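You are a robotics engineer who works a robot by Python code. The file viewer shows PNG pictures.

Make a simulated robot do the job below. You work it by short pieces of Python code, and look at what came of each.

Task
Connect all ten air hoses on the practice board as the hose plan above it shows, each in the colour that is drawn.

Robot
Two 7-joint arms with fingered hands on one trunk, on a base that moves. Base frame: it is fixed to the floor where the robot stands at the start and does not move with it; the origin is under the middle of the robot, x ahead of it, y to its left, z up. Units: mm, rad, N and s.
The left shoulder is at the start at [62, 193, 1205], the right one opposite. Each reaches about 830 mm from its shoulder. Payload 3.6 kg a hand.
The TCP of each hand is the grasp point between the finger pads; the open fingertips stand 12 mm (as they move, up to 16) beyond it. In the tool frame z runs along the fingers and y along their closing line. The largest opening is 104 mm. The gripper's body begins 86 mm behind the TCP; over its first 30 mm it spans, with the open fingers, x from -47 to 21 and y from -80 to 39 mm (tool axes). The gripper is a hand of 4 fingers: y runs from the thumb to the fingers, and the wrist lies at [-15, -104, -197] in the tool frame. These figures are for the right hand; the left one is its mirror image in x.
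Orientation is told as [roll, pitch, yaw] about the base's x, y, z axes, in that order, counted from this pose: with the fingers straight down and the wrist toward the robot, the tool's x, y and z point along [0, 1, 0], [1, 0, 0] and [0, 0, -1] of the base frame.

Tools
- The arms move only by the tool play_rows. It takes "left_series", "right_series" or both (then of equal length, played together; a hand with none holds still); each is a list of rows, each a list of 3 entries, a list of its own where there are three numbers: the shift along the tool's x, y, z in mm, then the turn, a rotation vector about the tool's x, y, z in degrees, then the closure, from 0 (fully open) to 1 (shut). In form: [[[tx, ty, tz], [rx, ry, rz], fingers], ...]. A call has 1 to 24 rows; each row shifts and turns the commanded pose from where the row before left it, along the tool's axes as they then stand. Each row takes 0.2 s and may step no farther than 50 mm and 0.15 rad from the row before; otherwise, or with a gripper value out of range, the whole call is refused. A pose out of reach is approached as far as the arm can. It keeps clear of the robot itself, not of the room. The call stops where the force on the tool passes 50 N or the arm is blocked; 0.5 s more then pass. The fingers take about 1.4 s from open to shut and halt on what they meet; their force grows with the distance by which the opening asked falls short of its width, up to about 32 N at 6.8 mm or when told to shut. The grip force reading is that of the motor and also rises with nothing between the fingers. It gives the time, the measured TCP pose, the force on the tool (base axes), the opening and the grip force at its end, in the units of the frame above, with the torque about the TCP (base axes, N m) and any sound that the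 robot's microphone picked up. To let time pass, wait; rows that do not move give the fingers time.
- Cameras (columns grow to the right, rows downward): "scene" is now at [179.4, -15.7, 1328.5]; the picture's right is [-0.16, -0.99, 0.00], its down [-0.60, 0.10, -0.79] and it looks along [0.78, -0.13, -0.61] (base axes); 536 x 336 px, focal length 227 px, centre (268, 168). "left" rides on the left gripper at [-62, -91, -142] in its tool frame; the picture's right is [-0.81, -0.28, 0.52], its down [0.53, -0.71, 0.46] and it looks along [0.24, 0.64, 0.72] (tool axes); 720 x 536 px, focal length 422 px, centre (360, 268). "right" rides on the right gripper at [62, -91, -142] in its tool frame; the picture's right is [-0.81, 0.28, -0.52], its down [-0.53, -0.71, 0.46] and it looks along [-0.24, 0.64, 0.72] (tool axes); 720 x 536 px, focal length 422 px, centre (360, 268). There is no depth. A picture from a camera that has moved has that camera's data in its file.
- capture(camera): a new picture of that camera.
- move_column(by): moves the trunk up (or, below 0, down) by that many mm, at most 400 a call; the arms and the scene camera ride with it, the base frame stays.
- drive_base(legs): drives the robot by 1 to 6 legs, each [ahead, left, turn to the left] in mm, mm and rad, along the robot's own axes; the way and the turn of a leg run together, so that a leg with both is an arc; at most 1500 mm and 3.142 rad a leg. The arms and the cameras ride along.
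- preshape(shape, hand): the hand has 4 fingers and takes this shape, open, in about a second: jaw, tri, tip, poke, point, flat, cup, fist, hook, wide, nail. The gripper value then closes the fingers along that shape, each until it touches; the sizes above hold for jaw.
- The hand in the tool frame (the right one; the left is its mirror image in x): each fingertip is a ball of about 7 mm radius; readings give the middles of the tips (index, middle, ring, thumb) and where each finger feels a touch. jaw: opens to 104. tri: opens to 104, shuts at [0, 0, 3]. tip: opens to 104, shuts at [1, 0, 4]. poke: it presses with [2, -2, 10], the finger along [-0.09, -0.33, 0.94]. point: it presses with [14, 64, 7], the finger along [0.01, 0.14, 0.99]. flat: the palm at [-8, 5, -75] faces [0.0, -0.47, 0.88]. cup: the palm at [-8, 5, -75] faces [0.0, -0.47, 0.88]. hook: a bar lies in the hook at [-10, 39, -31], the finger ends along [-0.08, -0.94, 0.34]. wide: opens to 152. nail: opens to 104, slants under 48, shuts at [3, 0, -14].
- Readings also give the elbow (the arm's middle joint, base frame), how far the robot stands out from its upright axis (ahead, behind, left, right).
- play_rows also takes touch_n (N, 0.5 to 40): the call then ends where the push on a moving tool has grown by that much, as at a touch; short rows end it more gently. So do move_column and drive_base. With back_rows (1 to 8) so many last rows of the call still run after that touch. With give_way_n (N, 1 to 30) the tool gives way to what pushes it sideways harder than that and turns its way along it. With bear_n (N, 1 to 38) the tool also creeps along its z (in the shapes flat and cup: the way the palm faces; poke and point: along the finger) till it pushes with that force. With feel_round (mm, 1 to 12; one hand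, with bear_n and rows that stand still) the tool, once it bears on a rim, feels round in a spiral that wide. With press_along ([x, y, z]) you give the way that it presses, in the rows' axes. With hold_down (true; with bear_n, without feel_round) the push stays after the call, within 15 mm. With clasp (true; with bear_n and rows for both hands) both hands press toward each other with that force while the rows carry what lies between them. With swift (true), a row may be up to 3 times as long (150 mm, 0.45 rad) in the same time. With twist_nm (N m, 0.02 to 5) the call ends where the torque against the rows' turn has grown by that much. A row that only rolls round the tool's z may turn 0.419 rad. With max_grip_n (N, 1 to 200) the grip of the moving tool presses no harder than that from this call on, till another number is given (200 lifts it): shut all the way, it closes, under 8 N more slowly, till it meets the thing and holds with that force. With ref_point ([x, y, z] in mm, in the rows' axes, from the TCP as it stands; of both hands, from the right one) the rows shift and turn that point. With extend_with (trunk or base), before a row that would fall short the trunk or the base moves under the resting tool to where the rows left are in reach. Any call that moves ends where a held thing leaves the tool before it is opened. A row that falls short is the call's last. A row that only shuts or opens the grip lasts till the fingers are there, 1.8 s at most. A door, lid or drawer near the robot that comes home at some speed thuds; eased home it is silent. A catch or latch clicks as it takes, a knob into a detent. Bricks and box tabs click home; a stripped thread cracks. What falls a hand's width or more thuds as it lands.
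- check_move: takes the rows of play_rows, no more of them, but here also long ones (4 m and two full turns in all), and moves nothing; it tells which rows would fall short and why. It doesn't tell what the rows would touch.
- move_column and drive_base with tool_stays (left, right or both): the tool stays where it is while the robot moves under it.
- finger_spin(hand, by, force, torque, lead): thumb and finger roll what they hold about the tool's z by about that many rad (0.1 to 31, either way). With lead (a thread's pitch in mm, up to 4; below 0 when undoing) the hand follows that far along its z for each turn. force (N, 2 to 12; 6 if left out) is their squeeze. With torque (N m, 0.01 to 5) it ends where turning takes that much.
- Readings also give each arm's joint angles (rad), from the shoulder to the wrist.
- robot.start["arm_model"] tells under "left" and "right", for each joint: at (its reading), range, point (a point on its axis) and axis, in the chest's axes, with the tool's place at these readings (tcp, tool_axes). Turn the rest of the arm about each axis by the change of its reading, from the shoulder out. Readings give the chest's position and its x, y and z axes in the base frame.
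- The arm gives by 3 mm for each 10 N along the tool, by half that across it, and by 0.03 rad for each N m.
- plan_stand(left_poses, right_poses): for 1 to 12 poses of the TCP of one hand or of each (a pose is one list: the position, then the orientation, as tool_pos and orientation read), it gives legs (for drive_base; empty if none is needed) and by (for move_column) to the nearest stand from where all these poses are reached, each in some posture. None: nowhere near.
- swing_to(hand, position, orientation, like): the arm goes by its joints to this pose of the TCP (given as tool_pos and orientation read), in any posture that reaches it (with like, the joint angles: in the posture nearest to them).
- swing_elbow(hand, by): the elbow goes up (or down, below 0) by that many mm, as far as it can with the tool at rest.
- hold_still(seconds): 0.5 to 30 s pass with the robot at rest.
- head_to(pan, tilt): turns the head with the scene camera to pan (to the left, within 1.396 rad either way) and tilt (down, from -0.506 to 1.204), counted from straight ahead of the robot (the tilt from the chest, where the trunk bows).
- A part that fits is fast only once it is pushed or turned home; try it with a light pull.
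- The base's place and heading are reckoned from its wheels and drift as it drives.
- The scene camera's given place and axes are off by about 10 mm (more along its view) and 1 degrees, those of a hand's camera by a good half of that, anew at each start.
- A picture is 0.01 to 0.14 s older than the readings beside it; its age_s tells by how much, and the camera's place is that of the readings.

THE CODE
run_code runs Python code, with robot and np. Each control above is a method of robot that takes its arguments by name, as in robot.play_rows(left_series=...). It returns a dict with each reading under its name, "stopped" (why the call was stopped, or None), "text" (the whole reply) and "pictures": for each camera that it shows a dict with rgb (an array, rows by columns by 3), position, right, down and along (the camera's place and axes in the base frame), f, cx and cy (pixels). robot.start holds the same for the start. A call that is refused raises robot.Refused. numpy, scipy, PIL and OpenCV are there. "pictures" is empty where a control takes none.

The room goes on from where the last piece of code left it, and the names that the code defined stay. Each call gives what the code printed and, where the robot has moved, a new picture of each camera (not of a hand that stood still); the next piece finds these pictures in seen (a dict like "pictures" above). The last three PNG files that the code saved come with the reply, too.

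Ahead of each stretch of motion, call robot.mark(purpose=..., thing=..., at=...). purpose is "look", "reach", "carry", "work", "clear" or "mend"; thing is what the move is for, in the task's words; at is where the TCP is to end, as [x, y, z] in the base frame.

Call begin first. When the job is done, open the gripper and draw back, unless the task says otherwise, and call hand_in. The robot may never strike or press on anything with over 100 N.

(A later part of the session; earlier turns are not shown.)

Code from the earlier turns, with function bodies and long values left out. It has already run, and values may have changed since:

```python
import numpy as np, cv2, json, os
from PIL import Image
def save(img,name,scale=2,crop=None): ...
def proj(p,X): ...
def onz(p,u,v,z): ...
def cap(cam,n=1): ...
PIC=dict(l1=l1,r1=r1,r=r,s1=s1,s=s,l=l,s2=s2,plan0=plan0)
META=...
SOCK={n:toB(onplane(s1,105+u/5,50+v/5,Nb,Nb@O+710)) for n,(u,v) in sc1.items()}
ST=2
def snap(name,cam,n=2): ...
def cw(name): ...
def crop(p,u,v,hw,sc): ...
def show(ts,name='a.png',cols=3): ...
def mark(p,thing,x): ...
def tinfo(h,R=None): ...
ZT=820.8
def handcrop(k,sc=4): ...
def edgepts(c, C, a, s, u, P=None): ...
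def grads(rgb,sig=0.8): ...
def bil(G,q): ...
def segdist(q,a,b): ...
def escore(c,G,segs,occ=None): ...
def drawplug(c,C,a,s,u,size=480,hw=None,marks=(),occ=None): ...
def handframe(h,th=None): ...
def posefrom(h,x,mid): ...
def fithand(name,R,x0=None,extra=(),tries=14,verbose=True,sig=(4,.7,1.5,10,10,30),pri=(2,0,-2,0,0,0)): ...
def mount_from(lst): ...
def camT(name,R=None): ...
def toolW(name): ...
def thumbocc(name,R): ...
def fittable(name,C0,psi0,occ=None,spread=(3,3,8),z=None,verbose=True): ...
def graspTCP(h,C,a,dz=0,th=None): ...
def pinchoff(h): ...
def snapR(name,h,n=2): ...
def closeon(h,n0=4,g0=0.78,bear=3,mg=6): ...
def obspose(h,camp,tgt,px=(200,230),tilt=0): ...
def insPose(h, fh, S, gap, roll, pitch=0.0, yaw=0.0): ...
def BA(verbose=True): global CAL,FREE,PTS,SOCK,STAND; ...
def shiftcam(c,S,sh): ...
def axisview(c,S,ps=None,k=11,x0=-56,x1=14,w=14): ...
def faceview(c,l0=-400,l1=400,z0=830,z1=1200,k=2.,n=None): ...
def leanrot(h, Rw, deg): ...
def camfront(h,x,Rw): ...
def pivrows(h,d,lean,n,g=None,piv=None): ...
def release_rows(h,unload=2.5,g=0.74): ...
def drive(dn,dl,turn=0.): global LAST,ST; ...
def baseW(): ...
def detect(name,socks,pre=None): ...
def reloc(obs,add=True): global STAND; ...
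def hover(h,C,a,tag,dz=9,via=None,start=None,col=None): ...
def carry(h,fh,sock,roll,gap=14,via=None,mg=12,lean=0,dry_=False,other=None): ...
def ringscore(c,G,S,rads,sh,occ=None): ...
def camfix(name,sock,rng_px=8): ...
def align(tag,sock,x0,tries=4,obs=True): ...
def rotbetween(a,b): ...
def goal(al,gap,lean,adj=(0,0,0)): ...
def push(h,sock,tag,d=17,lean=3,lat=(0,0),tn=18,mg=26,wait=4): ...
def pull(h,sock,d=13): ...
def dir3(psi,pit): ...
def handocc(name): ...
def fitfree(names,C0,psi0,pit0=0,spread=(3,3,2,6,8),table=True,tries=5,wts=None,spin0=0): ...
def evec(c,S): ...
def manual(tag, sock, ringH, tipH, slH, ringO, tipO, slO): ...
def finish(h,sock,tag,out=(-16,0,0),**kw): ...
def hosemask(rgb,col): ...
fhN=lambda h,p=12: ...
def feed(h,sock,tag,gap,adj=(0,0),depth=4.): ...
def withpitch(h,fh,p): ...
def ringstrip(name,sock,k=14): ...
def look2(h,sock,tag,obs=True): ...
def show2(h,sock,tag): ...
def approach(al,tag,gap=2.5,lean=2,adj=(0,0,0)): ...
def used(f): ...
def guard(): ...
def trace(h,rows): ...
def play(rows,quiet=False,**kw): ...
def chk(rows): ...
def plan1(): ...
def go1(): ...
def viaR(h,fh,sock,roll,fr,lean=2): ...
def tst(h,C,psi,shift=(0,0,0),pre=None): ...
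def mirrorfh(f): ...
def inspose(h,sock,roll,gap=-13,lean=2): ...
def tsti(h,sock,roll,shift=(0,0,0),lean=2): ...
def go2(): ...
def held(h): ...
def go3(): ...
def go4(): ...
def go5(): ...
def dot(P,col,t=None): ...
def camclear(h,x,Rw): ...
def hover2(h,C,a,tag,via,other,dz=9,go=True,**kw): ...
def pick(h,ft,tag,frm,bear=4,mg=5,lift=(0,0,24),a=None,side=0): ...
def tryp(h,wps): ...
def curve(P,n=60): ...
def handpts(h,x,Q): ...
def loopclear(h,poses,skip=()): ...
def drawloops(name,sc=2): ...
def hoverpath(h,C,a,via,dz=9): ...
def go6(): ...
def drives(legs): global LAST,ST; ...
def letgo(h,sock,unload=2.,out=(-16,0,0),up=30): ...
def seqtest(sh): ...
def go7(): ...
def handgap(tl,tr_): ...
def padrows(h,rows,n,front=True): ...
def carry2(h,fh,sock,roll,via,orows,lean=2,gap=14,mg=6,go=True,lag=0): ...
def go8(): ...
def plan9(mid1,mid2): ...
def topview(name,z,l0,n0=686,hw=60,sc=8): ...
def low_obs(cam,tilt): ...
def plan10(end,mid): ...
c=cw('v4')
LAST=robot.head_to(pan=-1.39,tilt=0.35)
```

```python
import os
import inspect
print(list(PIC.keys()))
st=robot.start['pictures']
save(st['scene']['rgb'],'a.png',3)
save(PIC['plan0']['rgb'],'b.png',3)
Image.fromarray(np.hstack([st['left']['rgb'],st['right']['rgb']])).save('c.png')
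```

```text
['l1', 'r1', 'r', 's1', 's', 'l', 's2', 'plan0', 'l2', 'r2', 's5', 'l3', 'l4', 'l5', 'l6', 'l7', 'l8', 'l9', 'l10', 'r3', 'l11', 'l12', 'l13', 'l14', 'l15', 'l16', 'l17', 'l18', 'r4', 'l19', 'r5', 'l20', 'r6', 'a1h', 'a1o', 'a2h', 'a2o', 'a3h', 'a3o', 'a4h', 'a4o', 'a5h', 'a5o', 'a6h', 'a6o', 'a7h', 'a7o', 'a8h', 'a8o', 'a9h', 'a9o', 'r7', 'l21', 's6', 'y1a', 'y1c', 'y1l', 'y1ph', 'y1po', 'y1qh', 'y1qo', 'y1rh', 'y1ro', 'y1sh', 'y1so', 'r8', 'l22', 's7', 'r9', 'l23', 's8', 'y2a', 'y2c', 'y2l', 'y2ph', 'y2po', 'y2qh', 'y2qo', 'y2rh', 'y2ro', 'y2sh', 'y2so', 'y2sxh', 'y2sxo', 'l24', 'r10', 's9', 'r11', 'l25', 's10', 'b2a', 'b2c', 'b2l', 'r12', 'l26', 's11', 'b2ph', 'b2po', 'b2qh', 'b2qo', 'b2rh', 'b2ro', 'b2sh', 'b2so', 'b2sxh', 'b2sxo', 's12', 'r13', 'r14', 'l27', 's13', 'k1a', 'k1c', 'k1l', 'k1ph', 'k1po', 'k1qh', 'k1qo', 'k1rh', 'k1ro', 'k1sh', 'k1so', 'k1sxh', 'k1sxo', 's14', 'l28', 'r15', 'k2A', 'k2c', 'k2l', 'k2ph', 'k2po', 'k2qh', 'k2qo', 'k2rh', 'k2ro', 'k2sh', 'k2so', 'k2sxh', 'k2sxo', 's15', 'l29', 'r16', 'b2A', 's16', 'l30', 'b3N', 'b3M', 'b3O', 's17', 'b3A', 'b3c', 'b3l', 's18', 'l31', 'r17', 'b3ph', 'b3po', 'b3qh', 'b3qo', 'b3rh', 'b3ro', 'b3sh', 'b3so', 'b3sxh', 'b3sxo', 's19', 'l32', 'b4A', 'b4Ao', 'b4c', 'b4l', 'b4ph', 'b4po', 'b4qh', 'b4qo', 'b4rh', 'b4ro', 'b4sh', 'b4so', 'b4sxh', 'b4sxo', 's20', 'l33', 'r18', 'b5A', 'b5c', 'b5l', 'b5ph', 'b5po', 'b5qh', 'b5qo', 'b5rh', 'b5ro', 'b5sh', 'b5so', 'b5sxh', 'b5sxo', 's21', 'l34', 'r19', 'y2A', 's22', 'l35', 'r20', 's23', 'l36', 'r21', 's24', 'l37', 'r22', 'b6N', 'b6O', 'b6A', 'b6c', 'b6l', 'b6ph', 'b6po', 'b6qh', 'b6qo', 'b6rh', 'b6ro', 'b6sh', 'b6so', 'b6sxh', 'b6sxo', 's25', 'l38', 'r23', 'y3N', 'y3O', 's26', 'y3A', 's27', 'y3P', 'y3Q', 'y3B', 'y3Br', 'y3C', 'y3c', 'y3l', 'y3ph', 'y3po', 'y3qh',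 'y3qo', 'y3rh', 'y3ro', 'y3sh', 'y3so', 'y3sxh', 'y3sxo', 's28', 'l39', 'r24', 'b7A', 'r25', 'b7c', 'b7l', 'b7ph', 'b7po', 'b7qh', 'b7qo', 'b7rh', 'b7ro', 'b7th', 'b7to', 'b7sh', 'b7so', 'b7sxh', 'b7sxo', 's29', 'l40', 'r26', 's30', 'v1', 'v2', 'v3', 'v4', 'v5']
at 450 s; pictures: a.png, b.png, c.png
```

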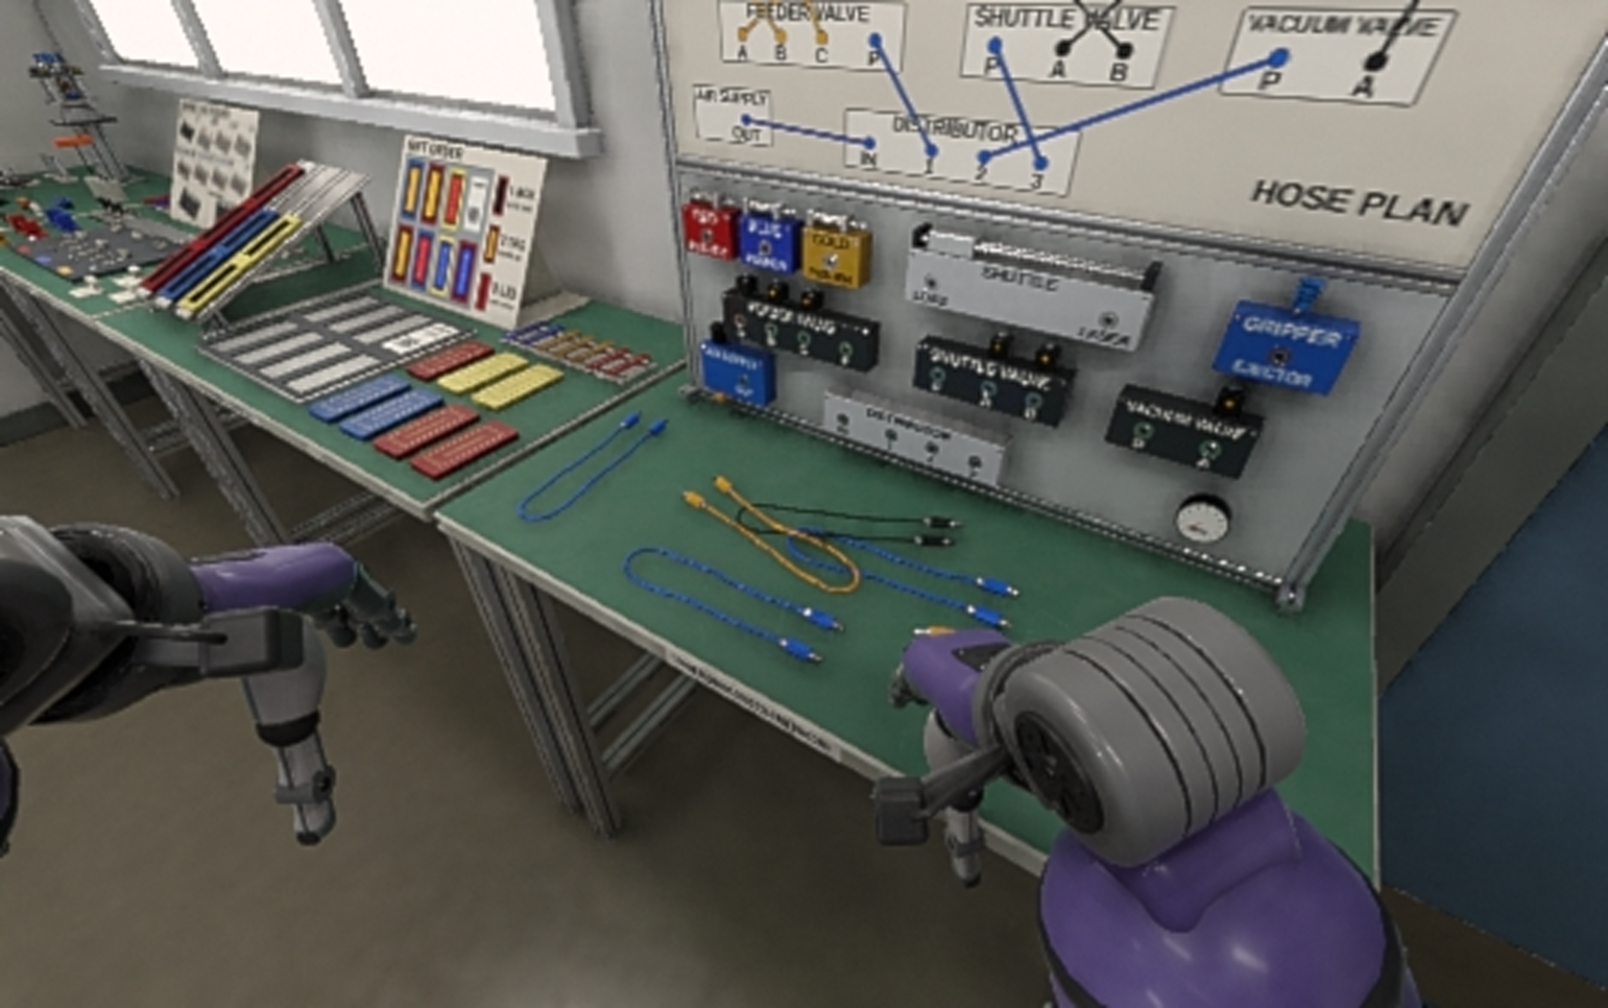

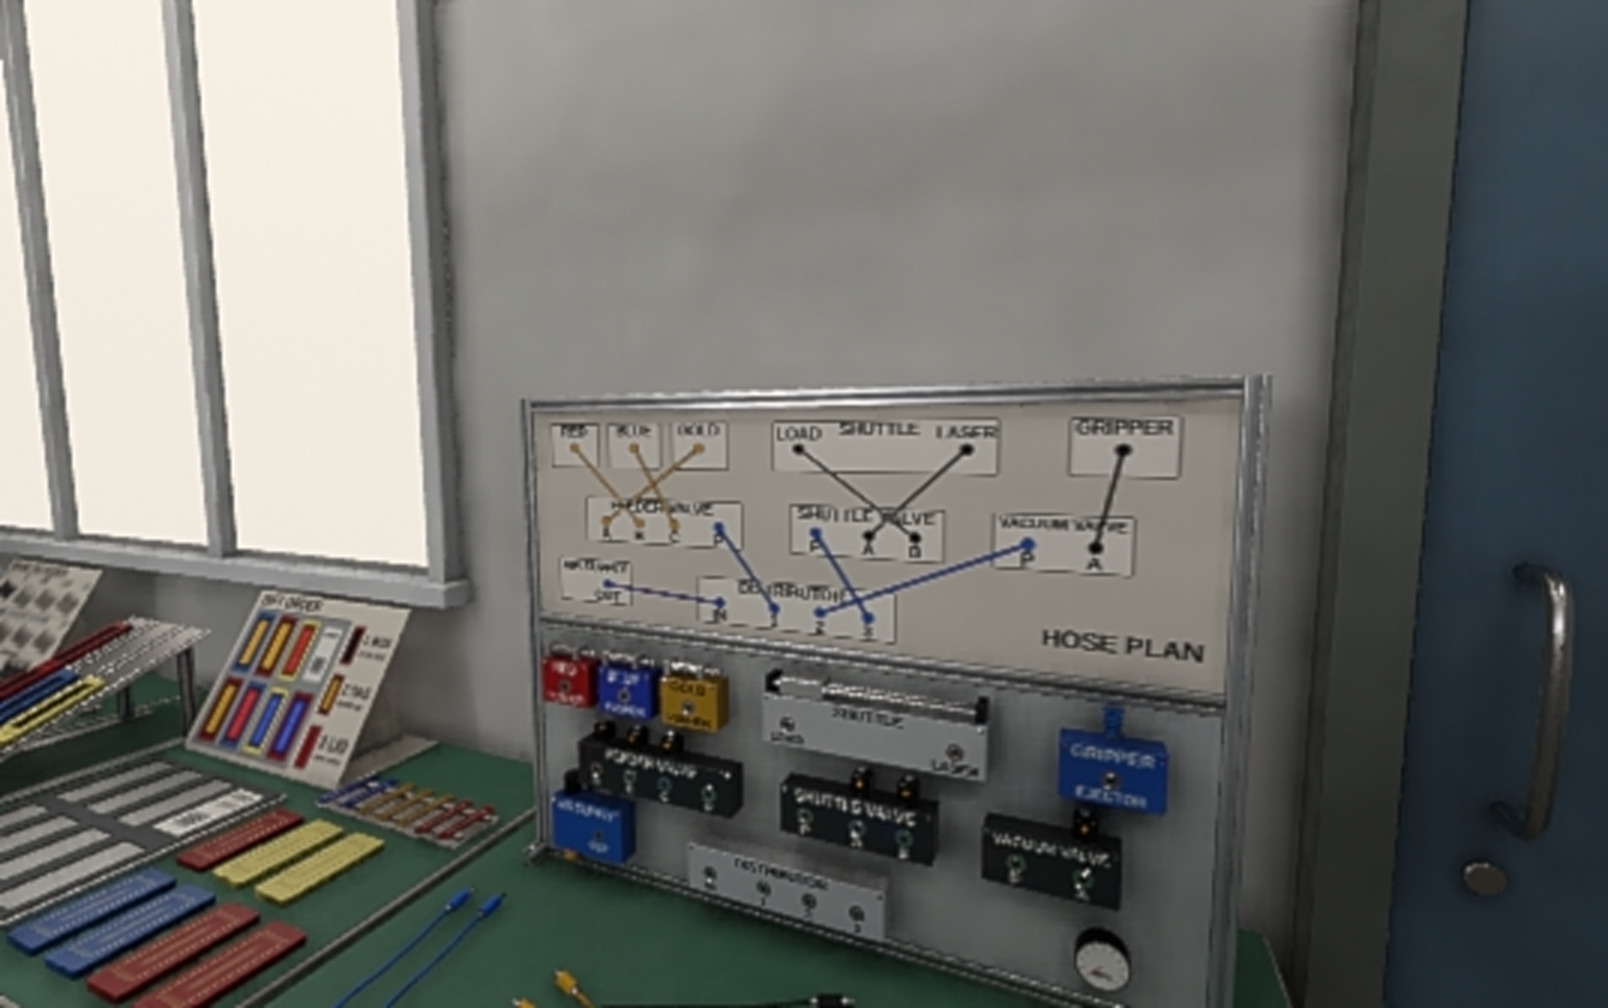

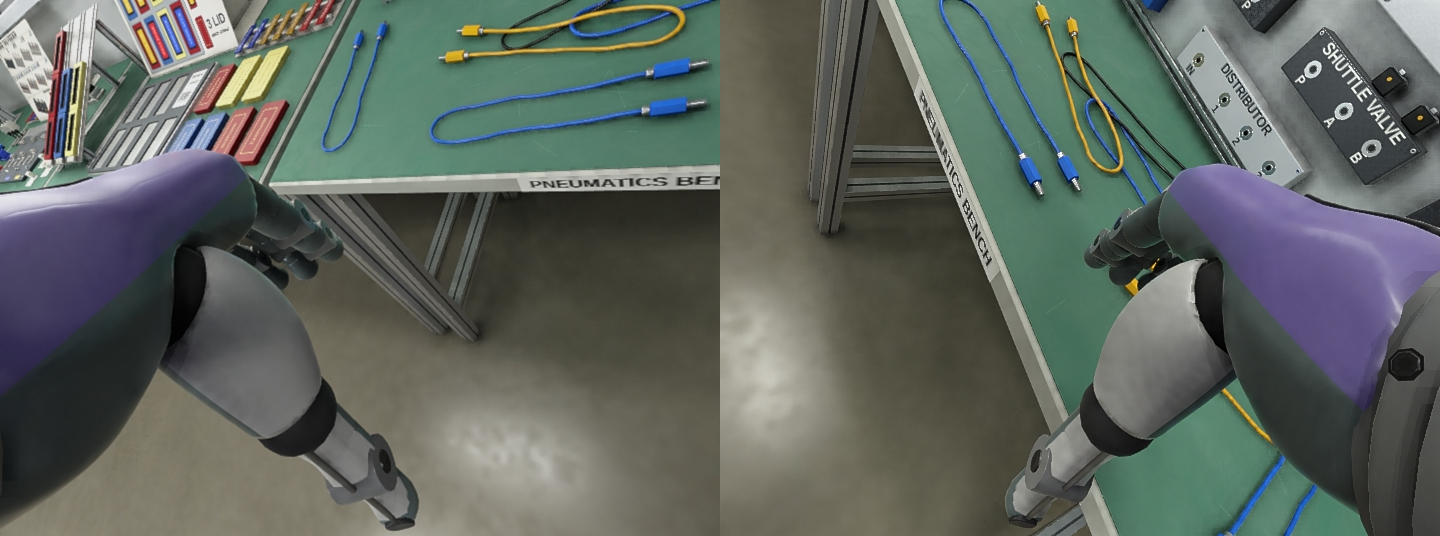

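```python
print({k:v.round(1) for k,v in SOCK.items()})
st=robot.start['pictures']
ts=[crop(st['scene'],240,130,25,10),crop(PIC['plan0'],190,283,25,10),crop(st['scene'],247,107,25,10)]
show(ts,'a.png')
```

```text
{'RED': array([ 685.8,  304.9, 1080.5]), 'BLUE': array([ 685.8,  214.6, 1080.6]), 'GOLD': array([ 685.8,  124.3, 1080.5]), 'LOAD': array([ 685.8,   -1.1, 1080.5]), 'LASER': array([ 685.8, -181.1, 1080.6]), 'GRIP': array([ 685.8, -321.1, 1080.6]), 'fA': array([685.8, 259.5, 980. ]), 'fB': array([685.8, 209.6, 980. ]), 'fC': array([685.8, 159.3, 980. ]), 'fP': array([685.8,  99.2, 980. ]), 'sP': array([685.8, -21.3, 980. ]), 'sA': array([685.8, -81.5, 980. ]), 'sB': array([ 685.8, -131.4,  980. ]), 'vP': array([ 685.8, -241.5,  980. ]), 'vA': array([ 685.8, -301.7,  980. ]), 'OUT': array([685.8, 259.8, 892.9]), 'IN': array([685.8,  99.2, 882.8]), 'd1': array([685.8,  29. , 882.8]), 'd2': array([685.8, -26.1, 882.8]), 'd3': array([685.8, -81.3, 882.8])}
at 450 s; pictures: a.png
```

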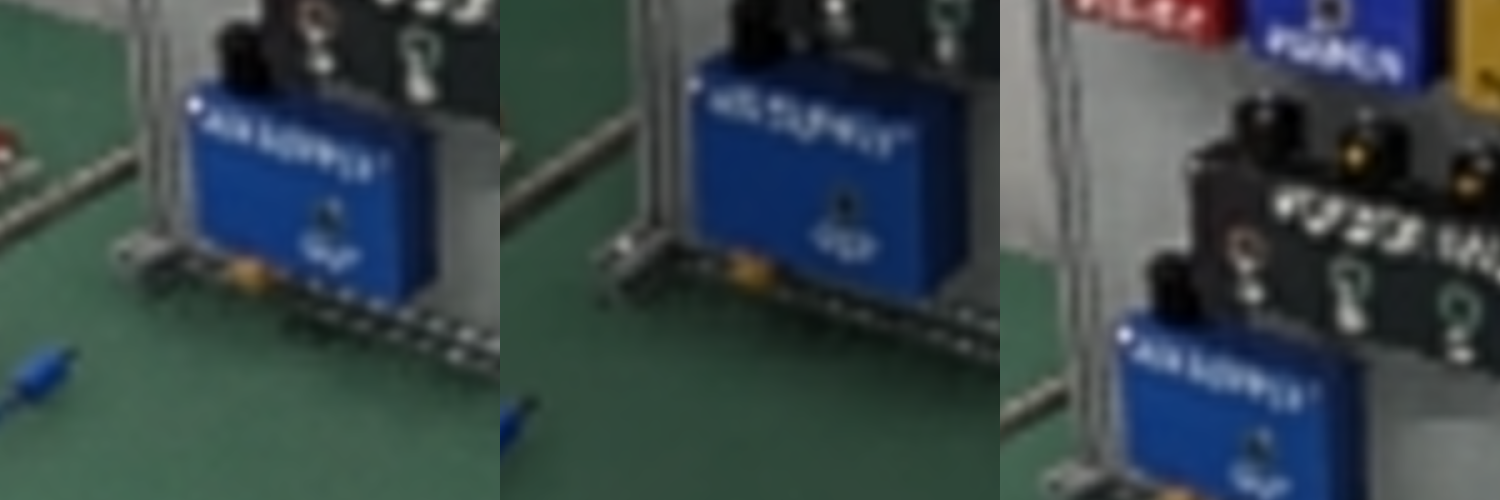

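```python
X=np.array([705,300,845.])
c=[]
for k in PIC:
    try:
        p=cw(k)
    except Exception as e: continue
    d=(X-p['position'])@p['along']
    if d<50: continue
    u,v=proj(p,X)
    H,W=p['rgb'].shape[:2]
    if 20<u<W-20 and 20<v<H-20: c.append((p['f']/d,k,u,v))
c.sort(reverse=True)
print([(round(a,2),k) for a,k,u,v in c[:24]])
ts=[]
for a,k,u,v in c[:12]:
    t=cv2.resize(crop(PIC[k],u,v,70*a,400/(140*a)),(400,400)); cv2.putText(t,k,(5,20),0,.7,(255,255,0),2); ts.append(t)
show(ts,'a.png',cols=4)
for k in ['v1','v2','v3','v4','v5']: print(k,type(PIC[k]), PIC[k]['rgb'].shape if isinstance(PIC[k],dict) else len(PIC[k]))
```

```text
[(np.float64(3.17), 'l12'), (np.float64(3.16), 'l11'), (np.float64(3.12), 'l15'), (np.float64(3.11), 'l16'), (np.float64(2.88), 'l6'), (np.float64(2.86), 'l7'), (np.float64(2.86), 'l8'), (np.float64(2.85), 'l4'), (np.float64(2.84), 'l5'), (np.float64(2.81), 'l14'), (np.float64(2.81), 'l13'), (np.float64(2.75), 'l17'), (np.float64(2.61), 'l9'), (np.float64(2.61), 'l10'), (np.float64(2.47), 'l3'), (np.float64(1.89), 'a1h'), (np.float64(1.88), 'a2h'), (np.float64(1.88), 'a3h'), (np.float64(1.87), 'a7h'), (np.float64(1.87), 'a5h'), (np.float64(1.87), 'l19'), (np.float64(1.87), 'a4h'), (np.float64(1.87), 'a6h'), (np.float64(1.87), 'a8h')]
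v1 <class 'dict'> (336, 536, 3)
v2 <class 'dict'> (536, 720, 3)
v3 <class 'dict'> (536, 720, 3)
v4 <class 'dict'> (336, 536, 3)
v5 <class 'dict'> (336, 536, 3)
at 450 s; pictures: a.png
```

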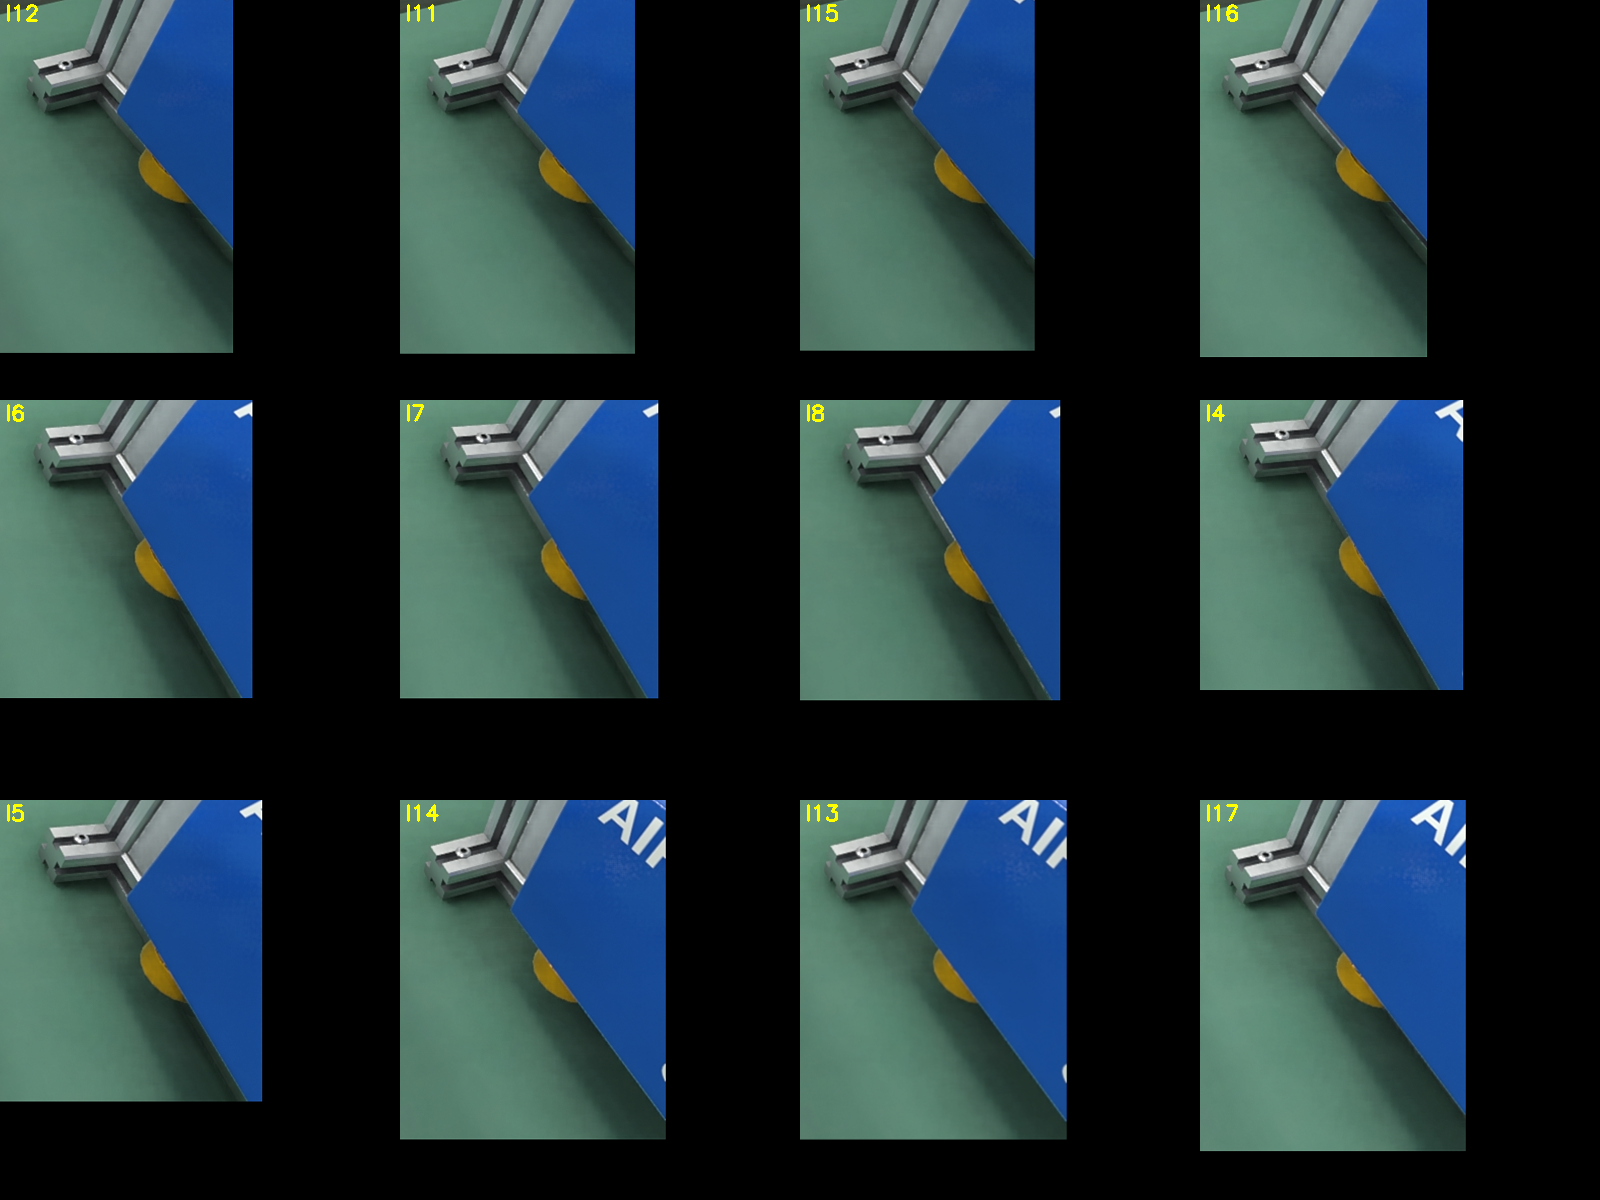

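```python
p=cap('scene',4);PIC['v6']=p
im=np.vstack([np.hstack([PIC['v1']['rgb'],PIC['v4']['rgb']]),np.hstack([PIC['v5']['rgb'],p['rgb']])])
save(im,'a.png',1.7)
Image.fromarray(np.hstack([PIC['v2']['rgb'],PIC['v3']['rgb']])).save('b.png')
save(PIC['s30']['rgb'],'c.png',3)
print(baseW(),LAST['text'])
```

```text
[-181.2 -136.8  123.7] time_s: 450.2
left_tool_pos: [-13.9, 699.1, 937.5]
left_orientation: [0.026, -0.846, 0.826]
left_contact_force: [0.3, 0.0, -0.5]
left_moment: [0.02, 0.03, 0.0]
left_grip_width: 22.3
left_gripper_force: 0.0
left_shape: nail
left_fingertips: [[-2.1, 18.2, -12.8], [7.8, -2.7, -47.7], [25.4, -7.7, -55.2], [-2.1, -19.5, -15.0]]
left_joint angles: [1.272, 1.45, -1.642, 2.161, -1.527, -0.592, 2.606]
left_elbow: [-359.0, 413.1, 1160.6]
right_tool_pos: [399.0, 617.9, 888.4]
right_orientation: [-0.004, -0.957, 1.991]
right_contact_force: [-0.5, 0.7, -0.7]
right_moment: [0.01, -0.01, 0.03]
right_grip_width: 22.2
right_gripper_force: 0.1
right_shape: nail
right_fingertips: [[2.6, 19.5, -13.5], [-8.9, -3.5, -47.2], [-25.4, -7.1, -54.3], [1.7, -19.1, -16.3]]
right_joint angles: [1.492, 1.309, -2.103, 1.95, -1.744, -0.941, 2.796]
right_elbow: [619.3, 285.3, 1141.4]
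trunk travel left (down, up): [-437.0, 99.0]
robot x, y, heading: [117.0, 220.0, 1.402]
stands out: [472.0, 260.0, 565.0, 558.0]
chest position: [123.7, 265.0, 1214.0]
chest axes: [[0.1501, 0.8958, -0.4183], [-0.9862, 0.1653, 0.0], [0.0691, 0.4125, 0.9083]]
head pan, tilt: [-1.388, 0.351]
stops so far: 1, the hardest at 57 N
at 450 s; pictures: a.png, b.png, c.png
```

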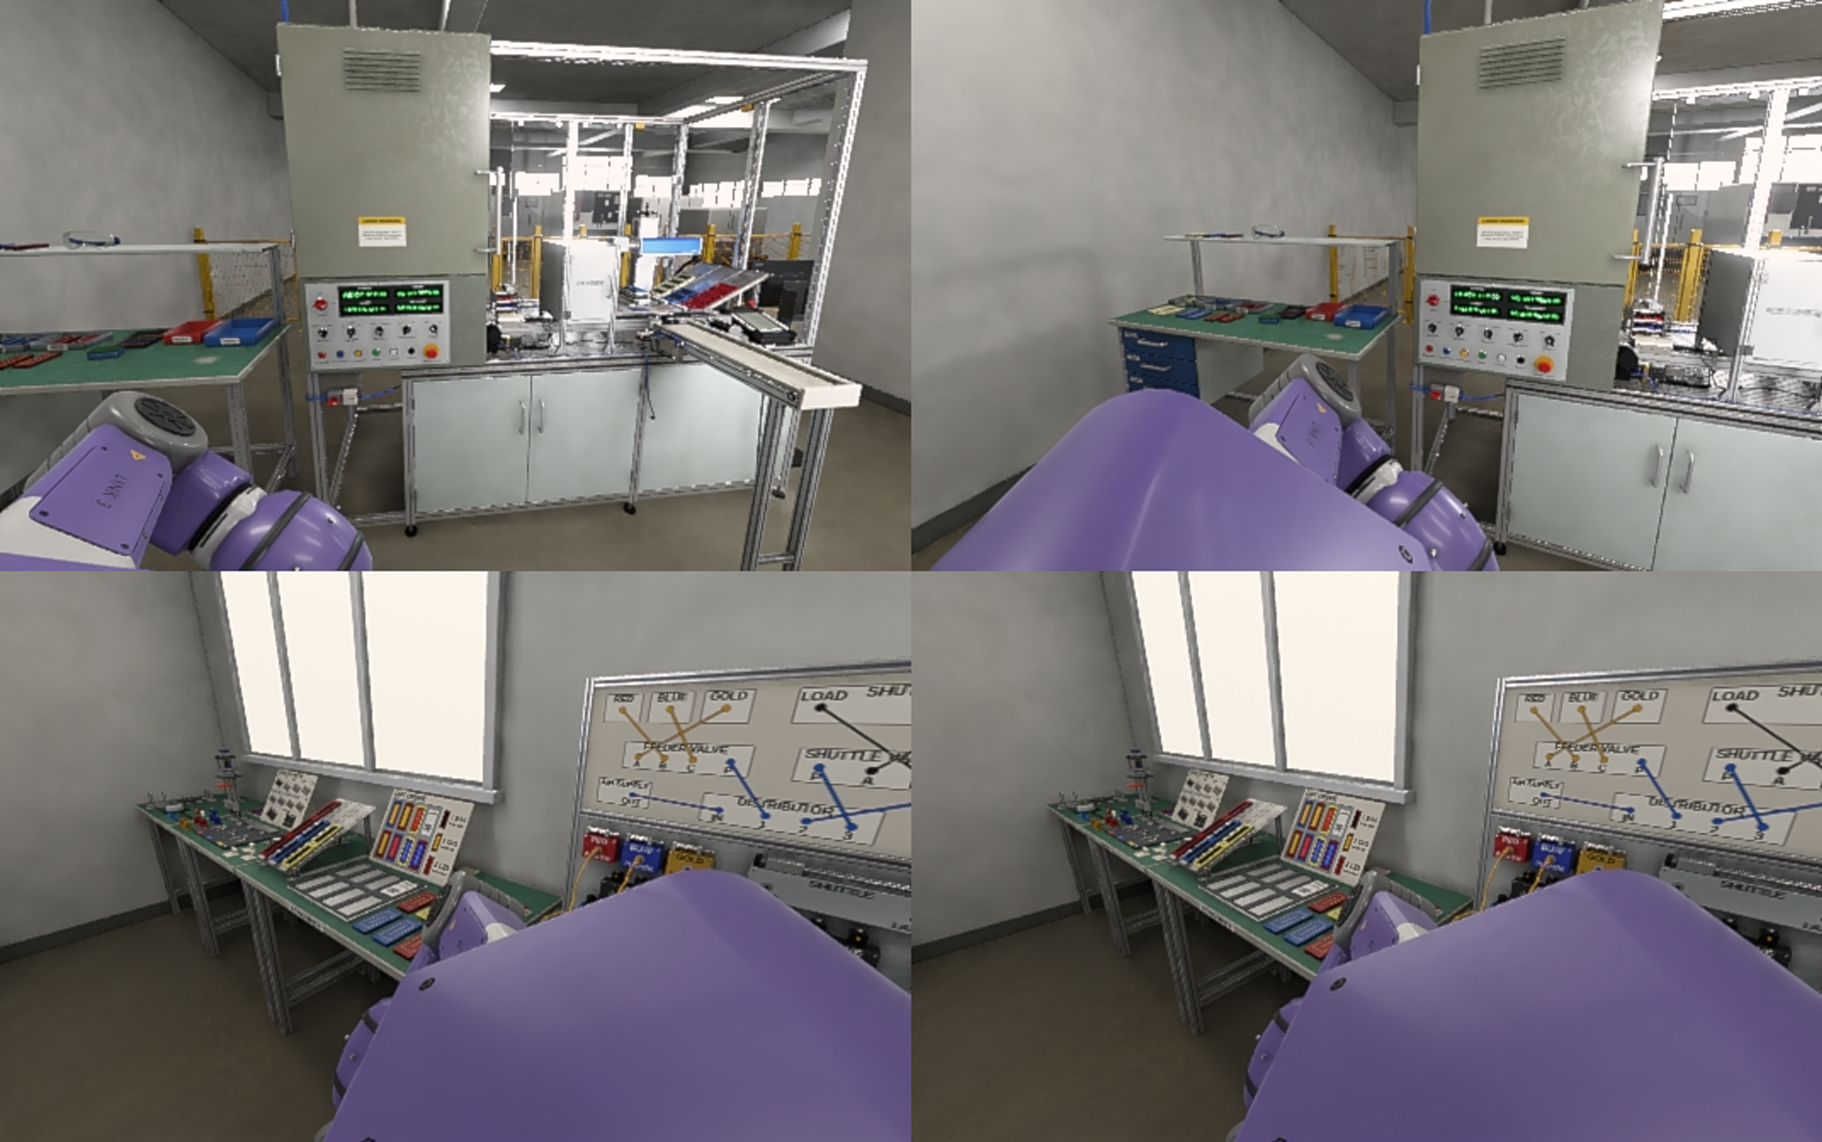

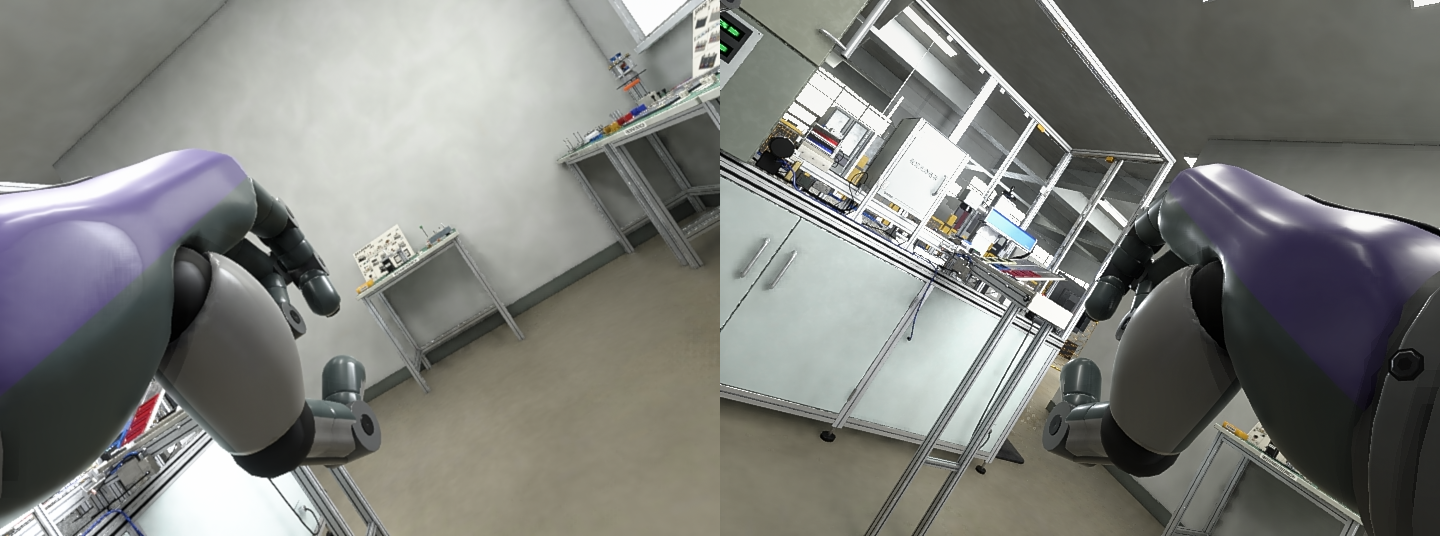

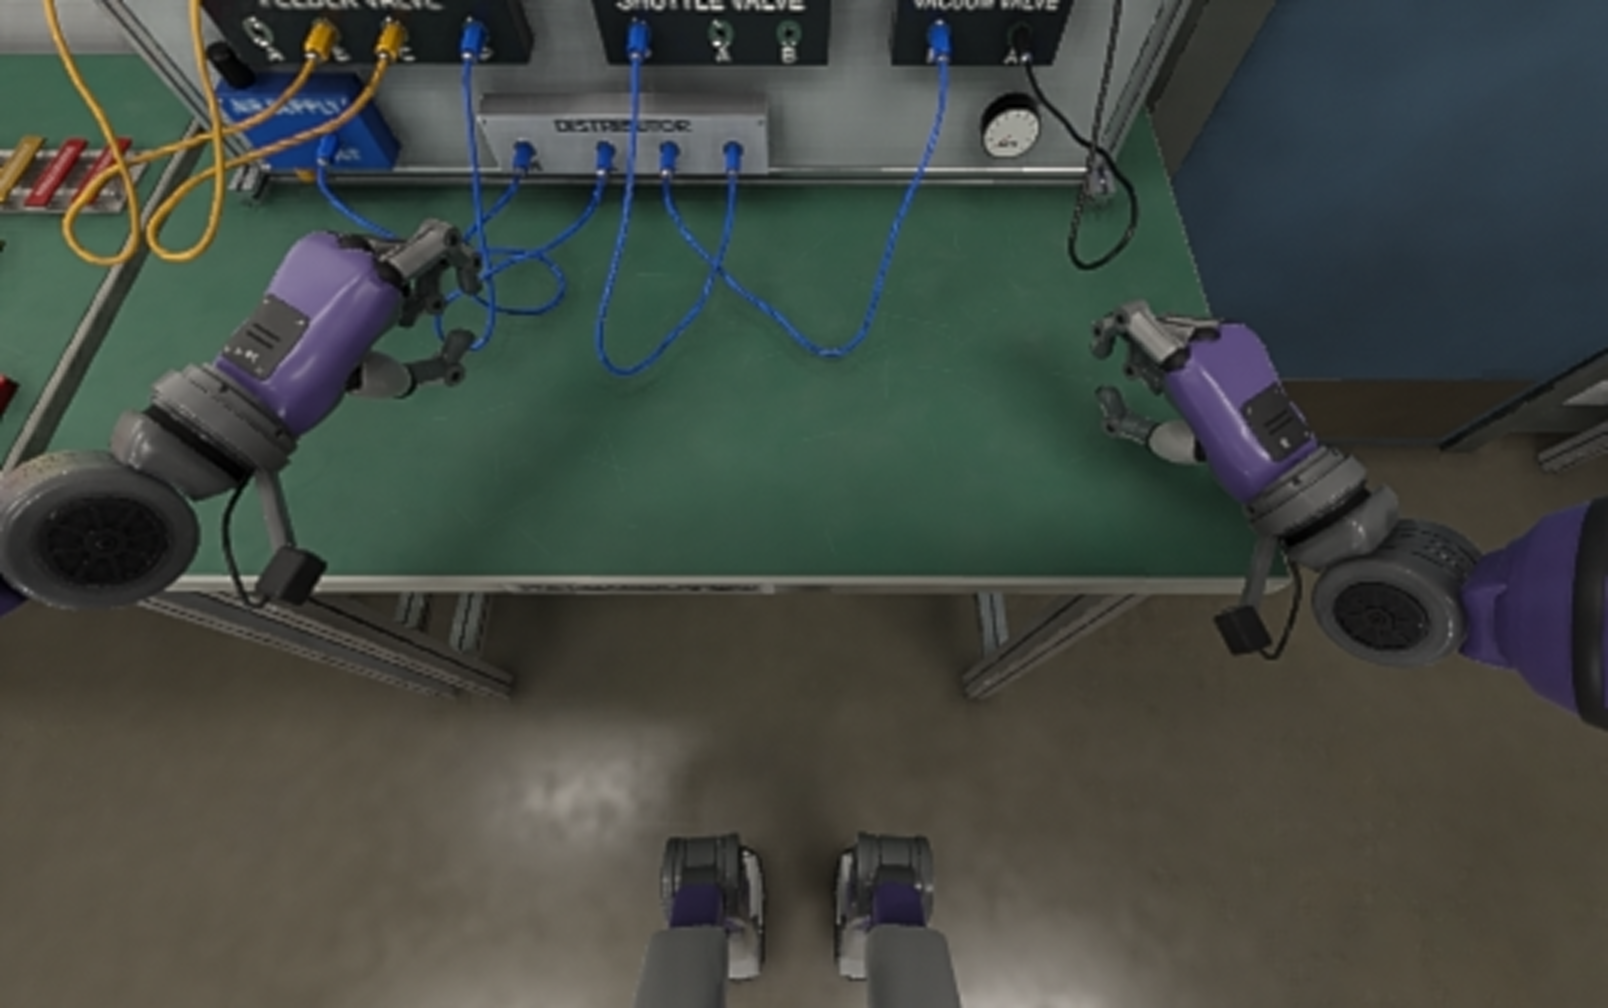

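```python
p=cw('s30')
print('box table foot',onz(p,1545/3,465/3,0).round(0),'wall/door',onz(p,1445/3,448/3,0).round(0),'bench feet',onz(p,970/3,692/3,0).round(0),onz(p,505/3,692/3,0).round(0))
print('bench corner',onz(p,1290/3,578/3,ZT).round(0))
print(META.get('v1'),META.get('v4'),META.get('v5'),ST)
for k in ['v1','v4','v5','v6']: META.setdefault(k,('scene',ST))
p=cw('v1');print(p['position'].round(0),p['along'].round(2))
for nm,(u,v,z) in dict(foot1=(411,533,0),foot2=(629,511,0),tabcorner=(238,378,820),tabback=(290,322,820),conv=(800,408,900)).items():
    print(nm,onz(p,u/1.7,v/1.7,z).round(0))
p=cw('v4')
for nm,(u,v,z) in dict(tabL=(1110-911,318,820),tabcorner=(1358-911,355,820),tabback=(1398-911,318,820),wall=(920-911,545,0),wall2=(1020-911,475,0)).items():
    print(nm,onz(p,u/1.7,v/1.7,z).round(0))
```

```text
box table foot [  836. -1746.     0.] wall/door [  879. -1546.     0.] bench feet [ 366. -454.    0.] [371. 408.   0.]
bench corner [ 317. -496.  821.]
('scene', 12) ('scene', 12) ('scene', 12) 12
[-332.  -57. 1378.] [-0.98  0.08 -0.19]
foot1 [-1776.  -133.     0.]
foot2 [-1813.   874.     0.]
tabcorner [-1609.  -690.   820.]
tabback [-2278.  -737.   820.]
conv [-1123.   853.   900.]
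tabL [-1599. -2118.   820.]
tabcorner [-1622.  -695.   820.]
tabback [-2178.  -716.   820.]
wall [ -857. -2375.     0.]
wall2 [-1271. -2511.     0.]
at 450 s; pictures: none, as the robot has not moved
```

```python
mark('look','the three missing air hoses',np.array([-181-115,-137-425,900.]))
LAST=robot.head_to(pan=0.,tilt=0.3)
drive(0,0,np.radians(131))
snap('v7','scene',4);snap('v8','left',4);snap('v9','right',4)
save(PIC['v7']['rgb'],'a.png',3);save(PIC['v8']['rgb'],'b.png',2);save(PIC['v9']['rgb'],'c.png',2)
```

```text
drive None [-182.8 -136.2 -102.3]
at 458 s; pictures: scene, right, left, a.png, b.png, c.png
```

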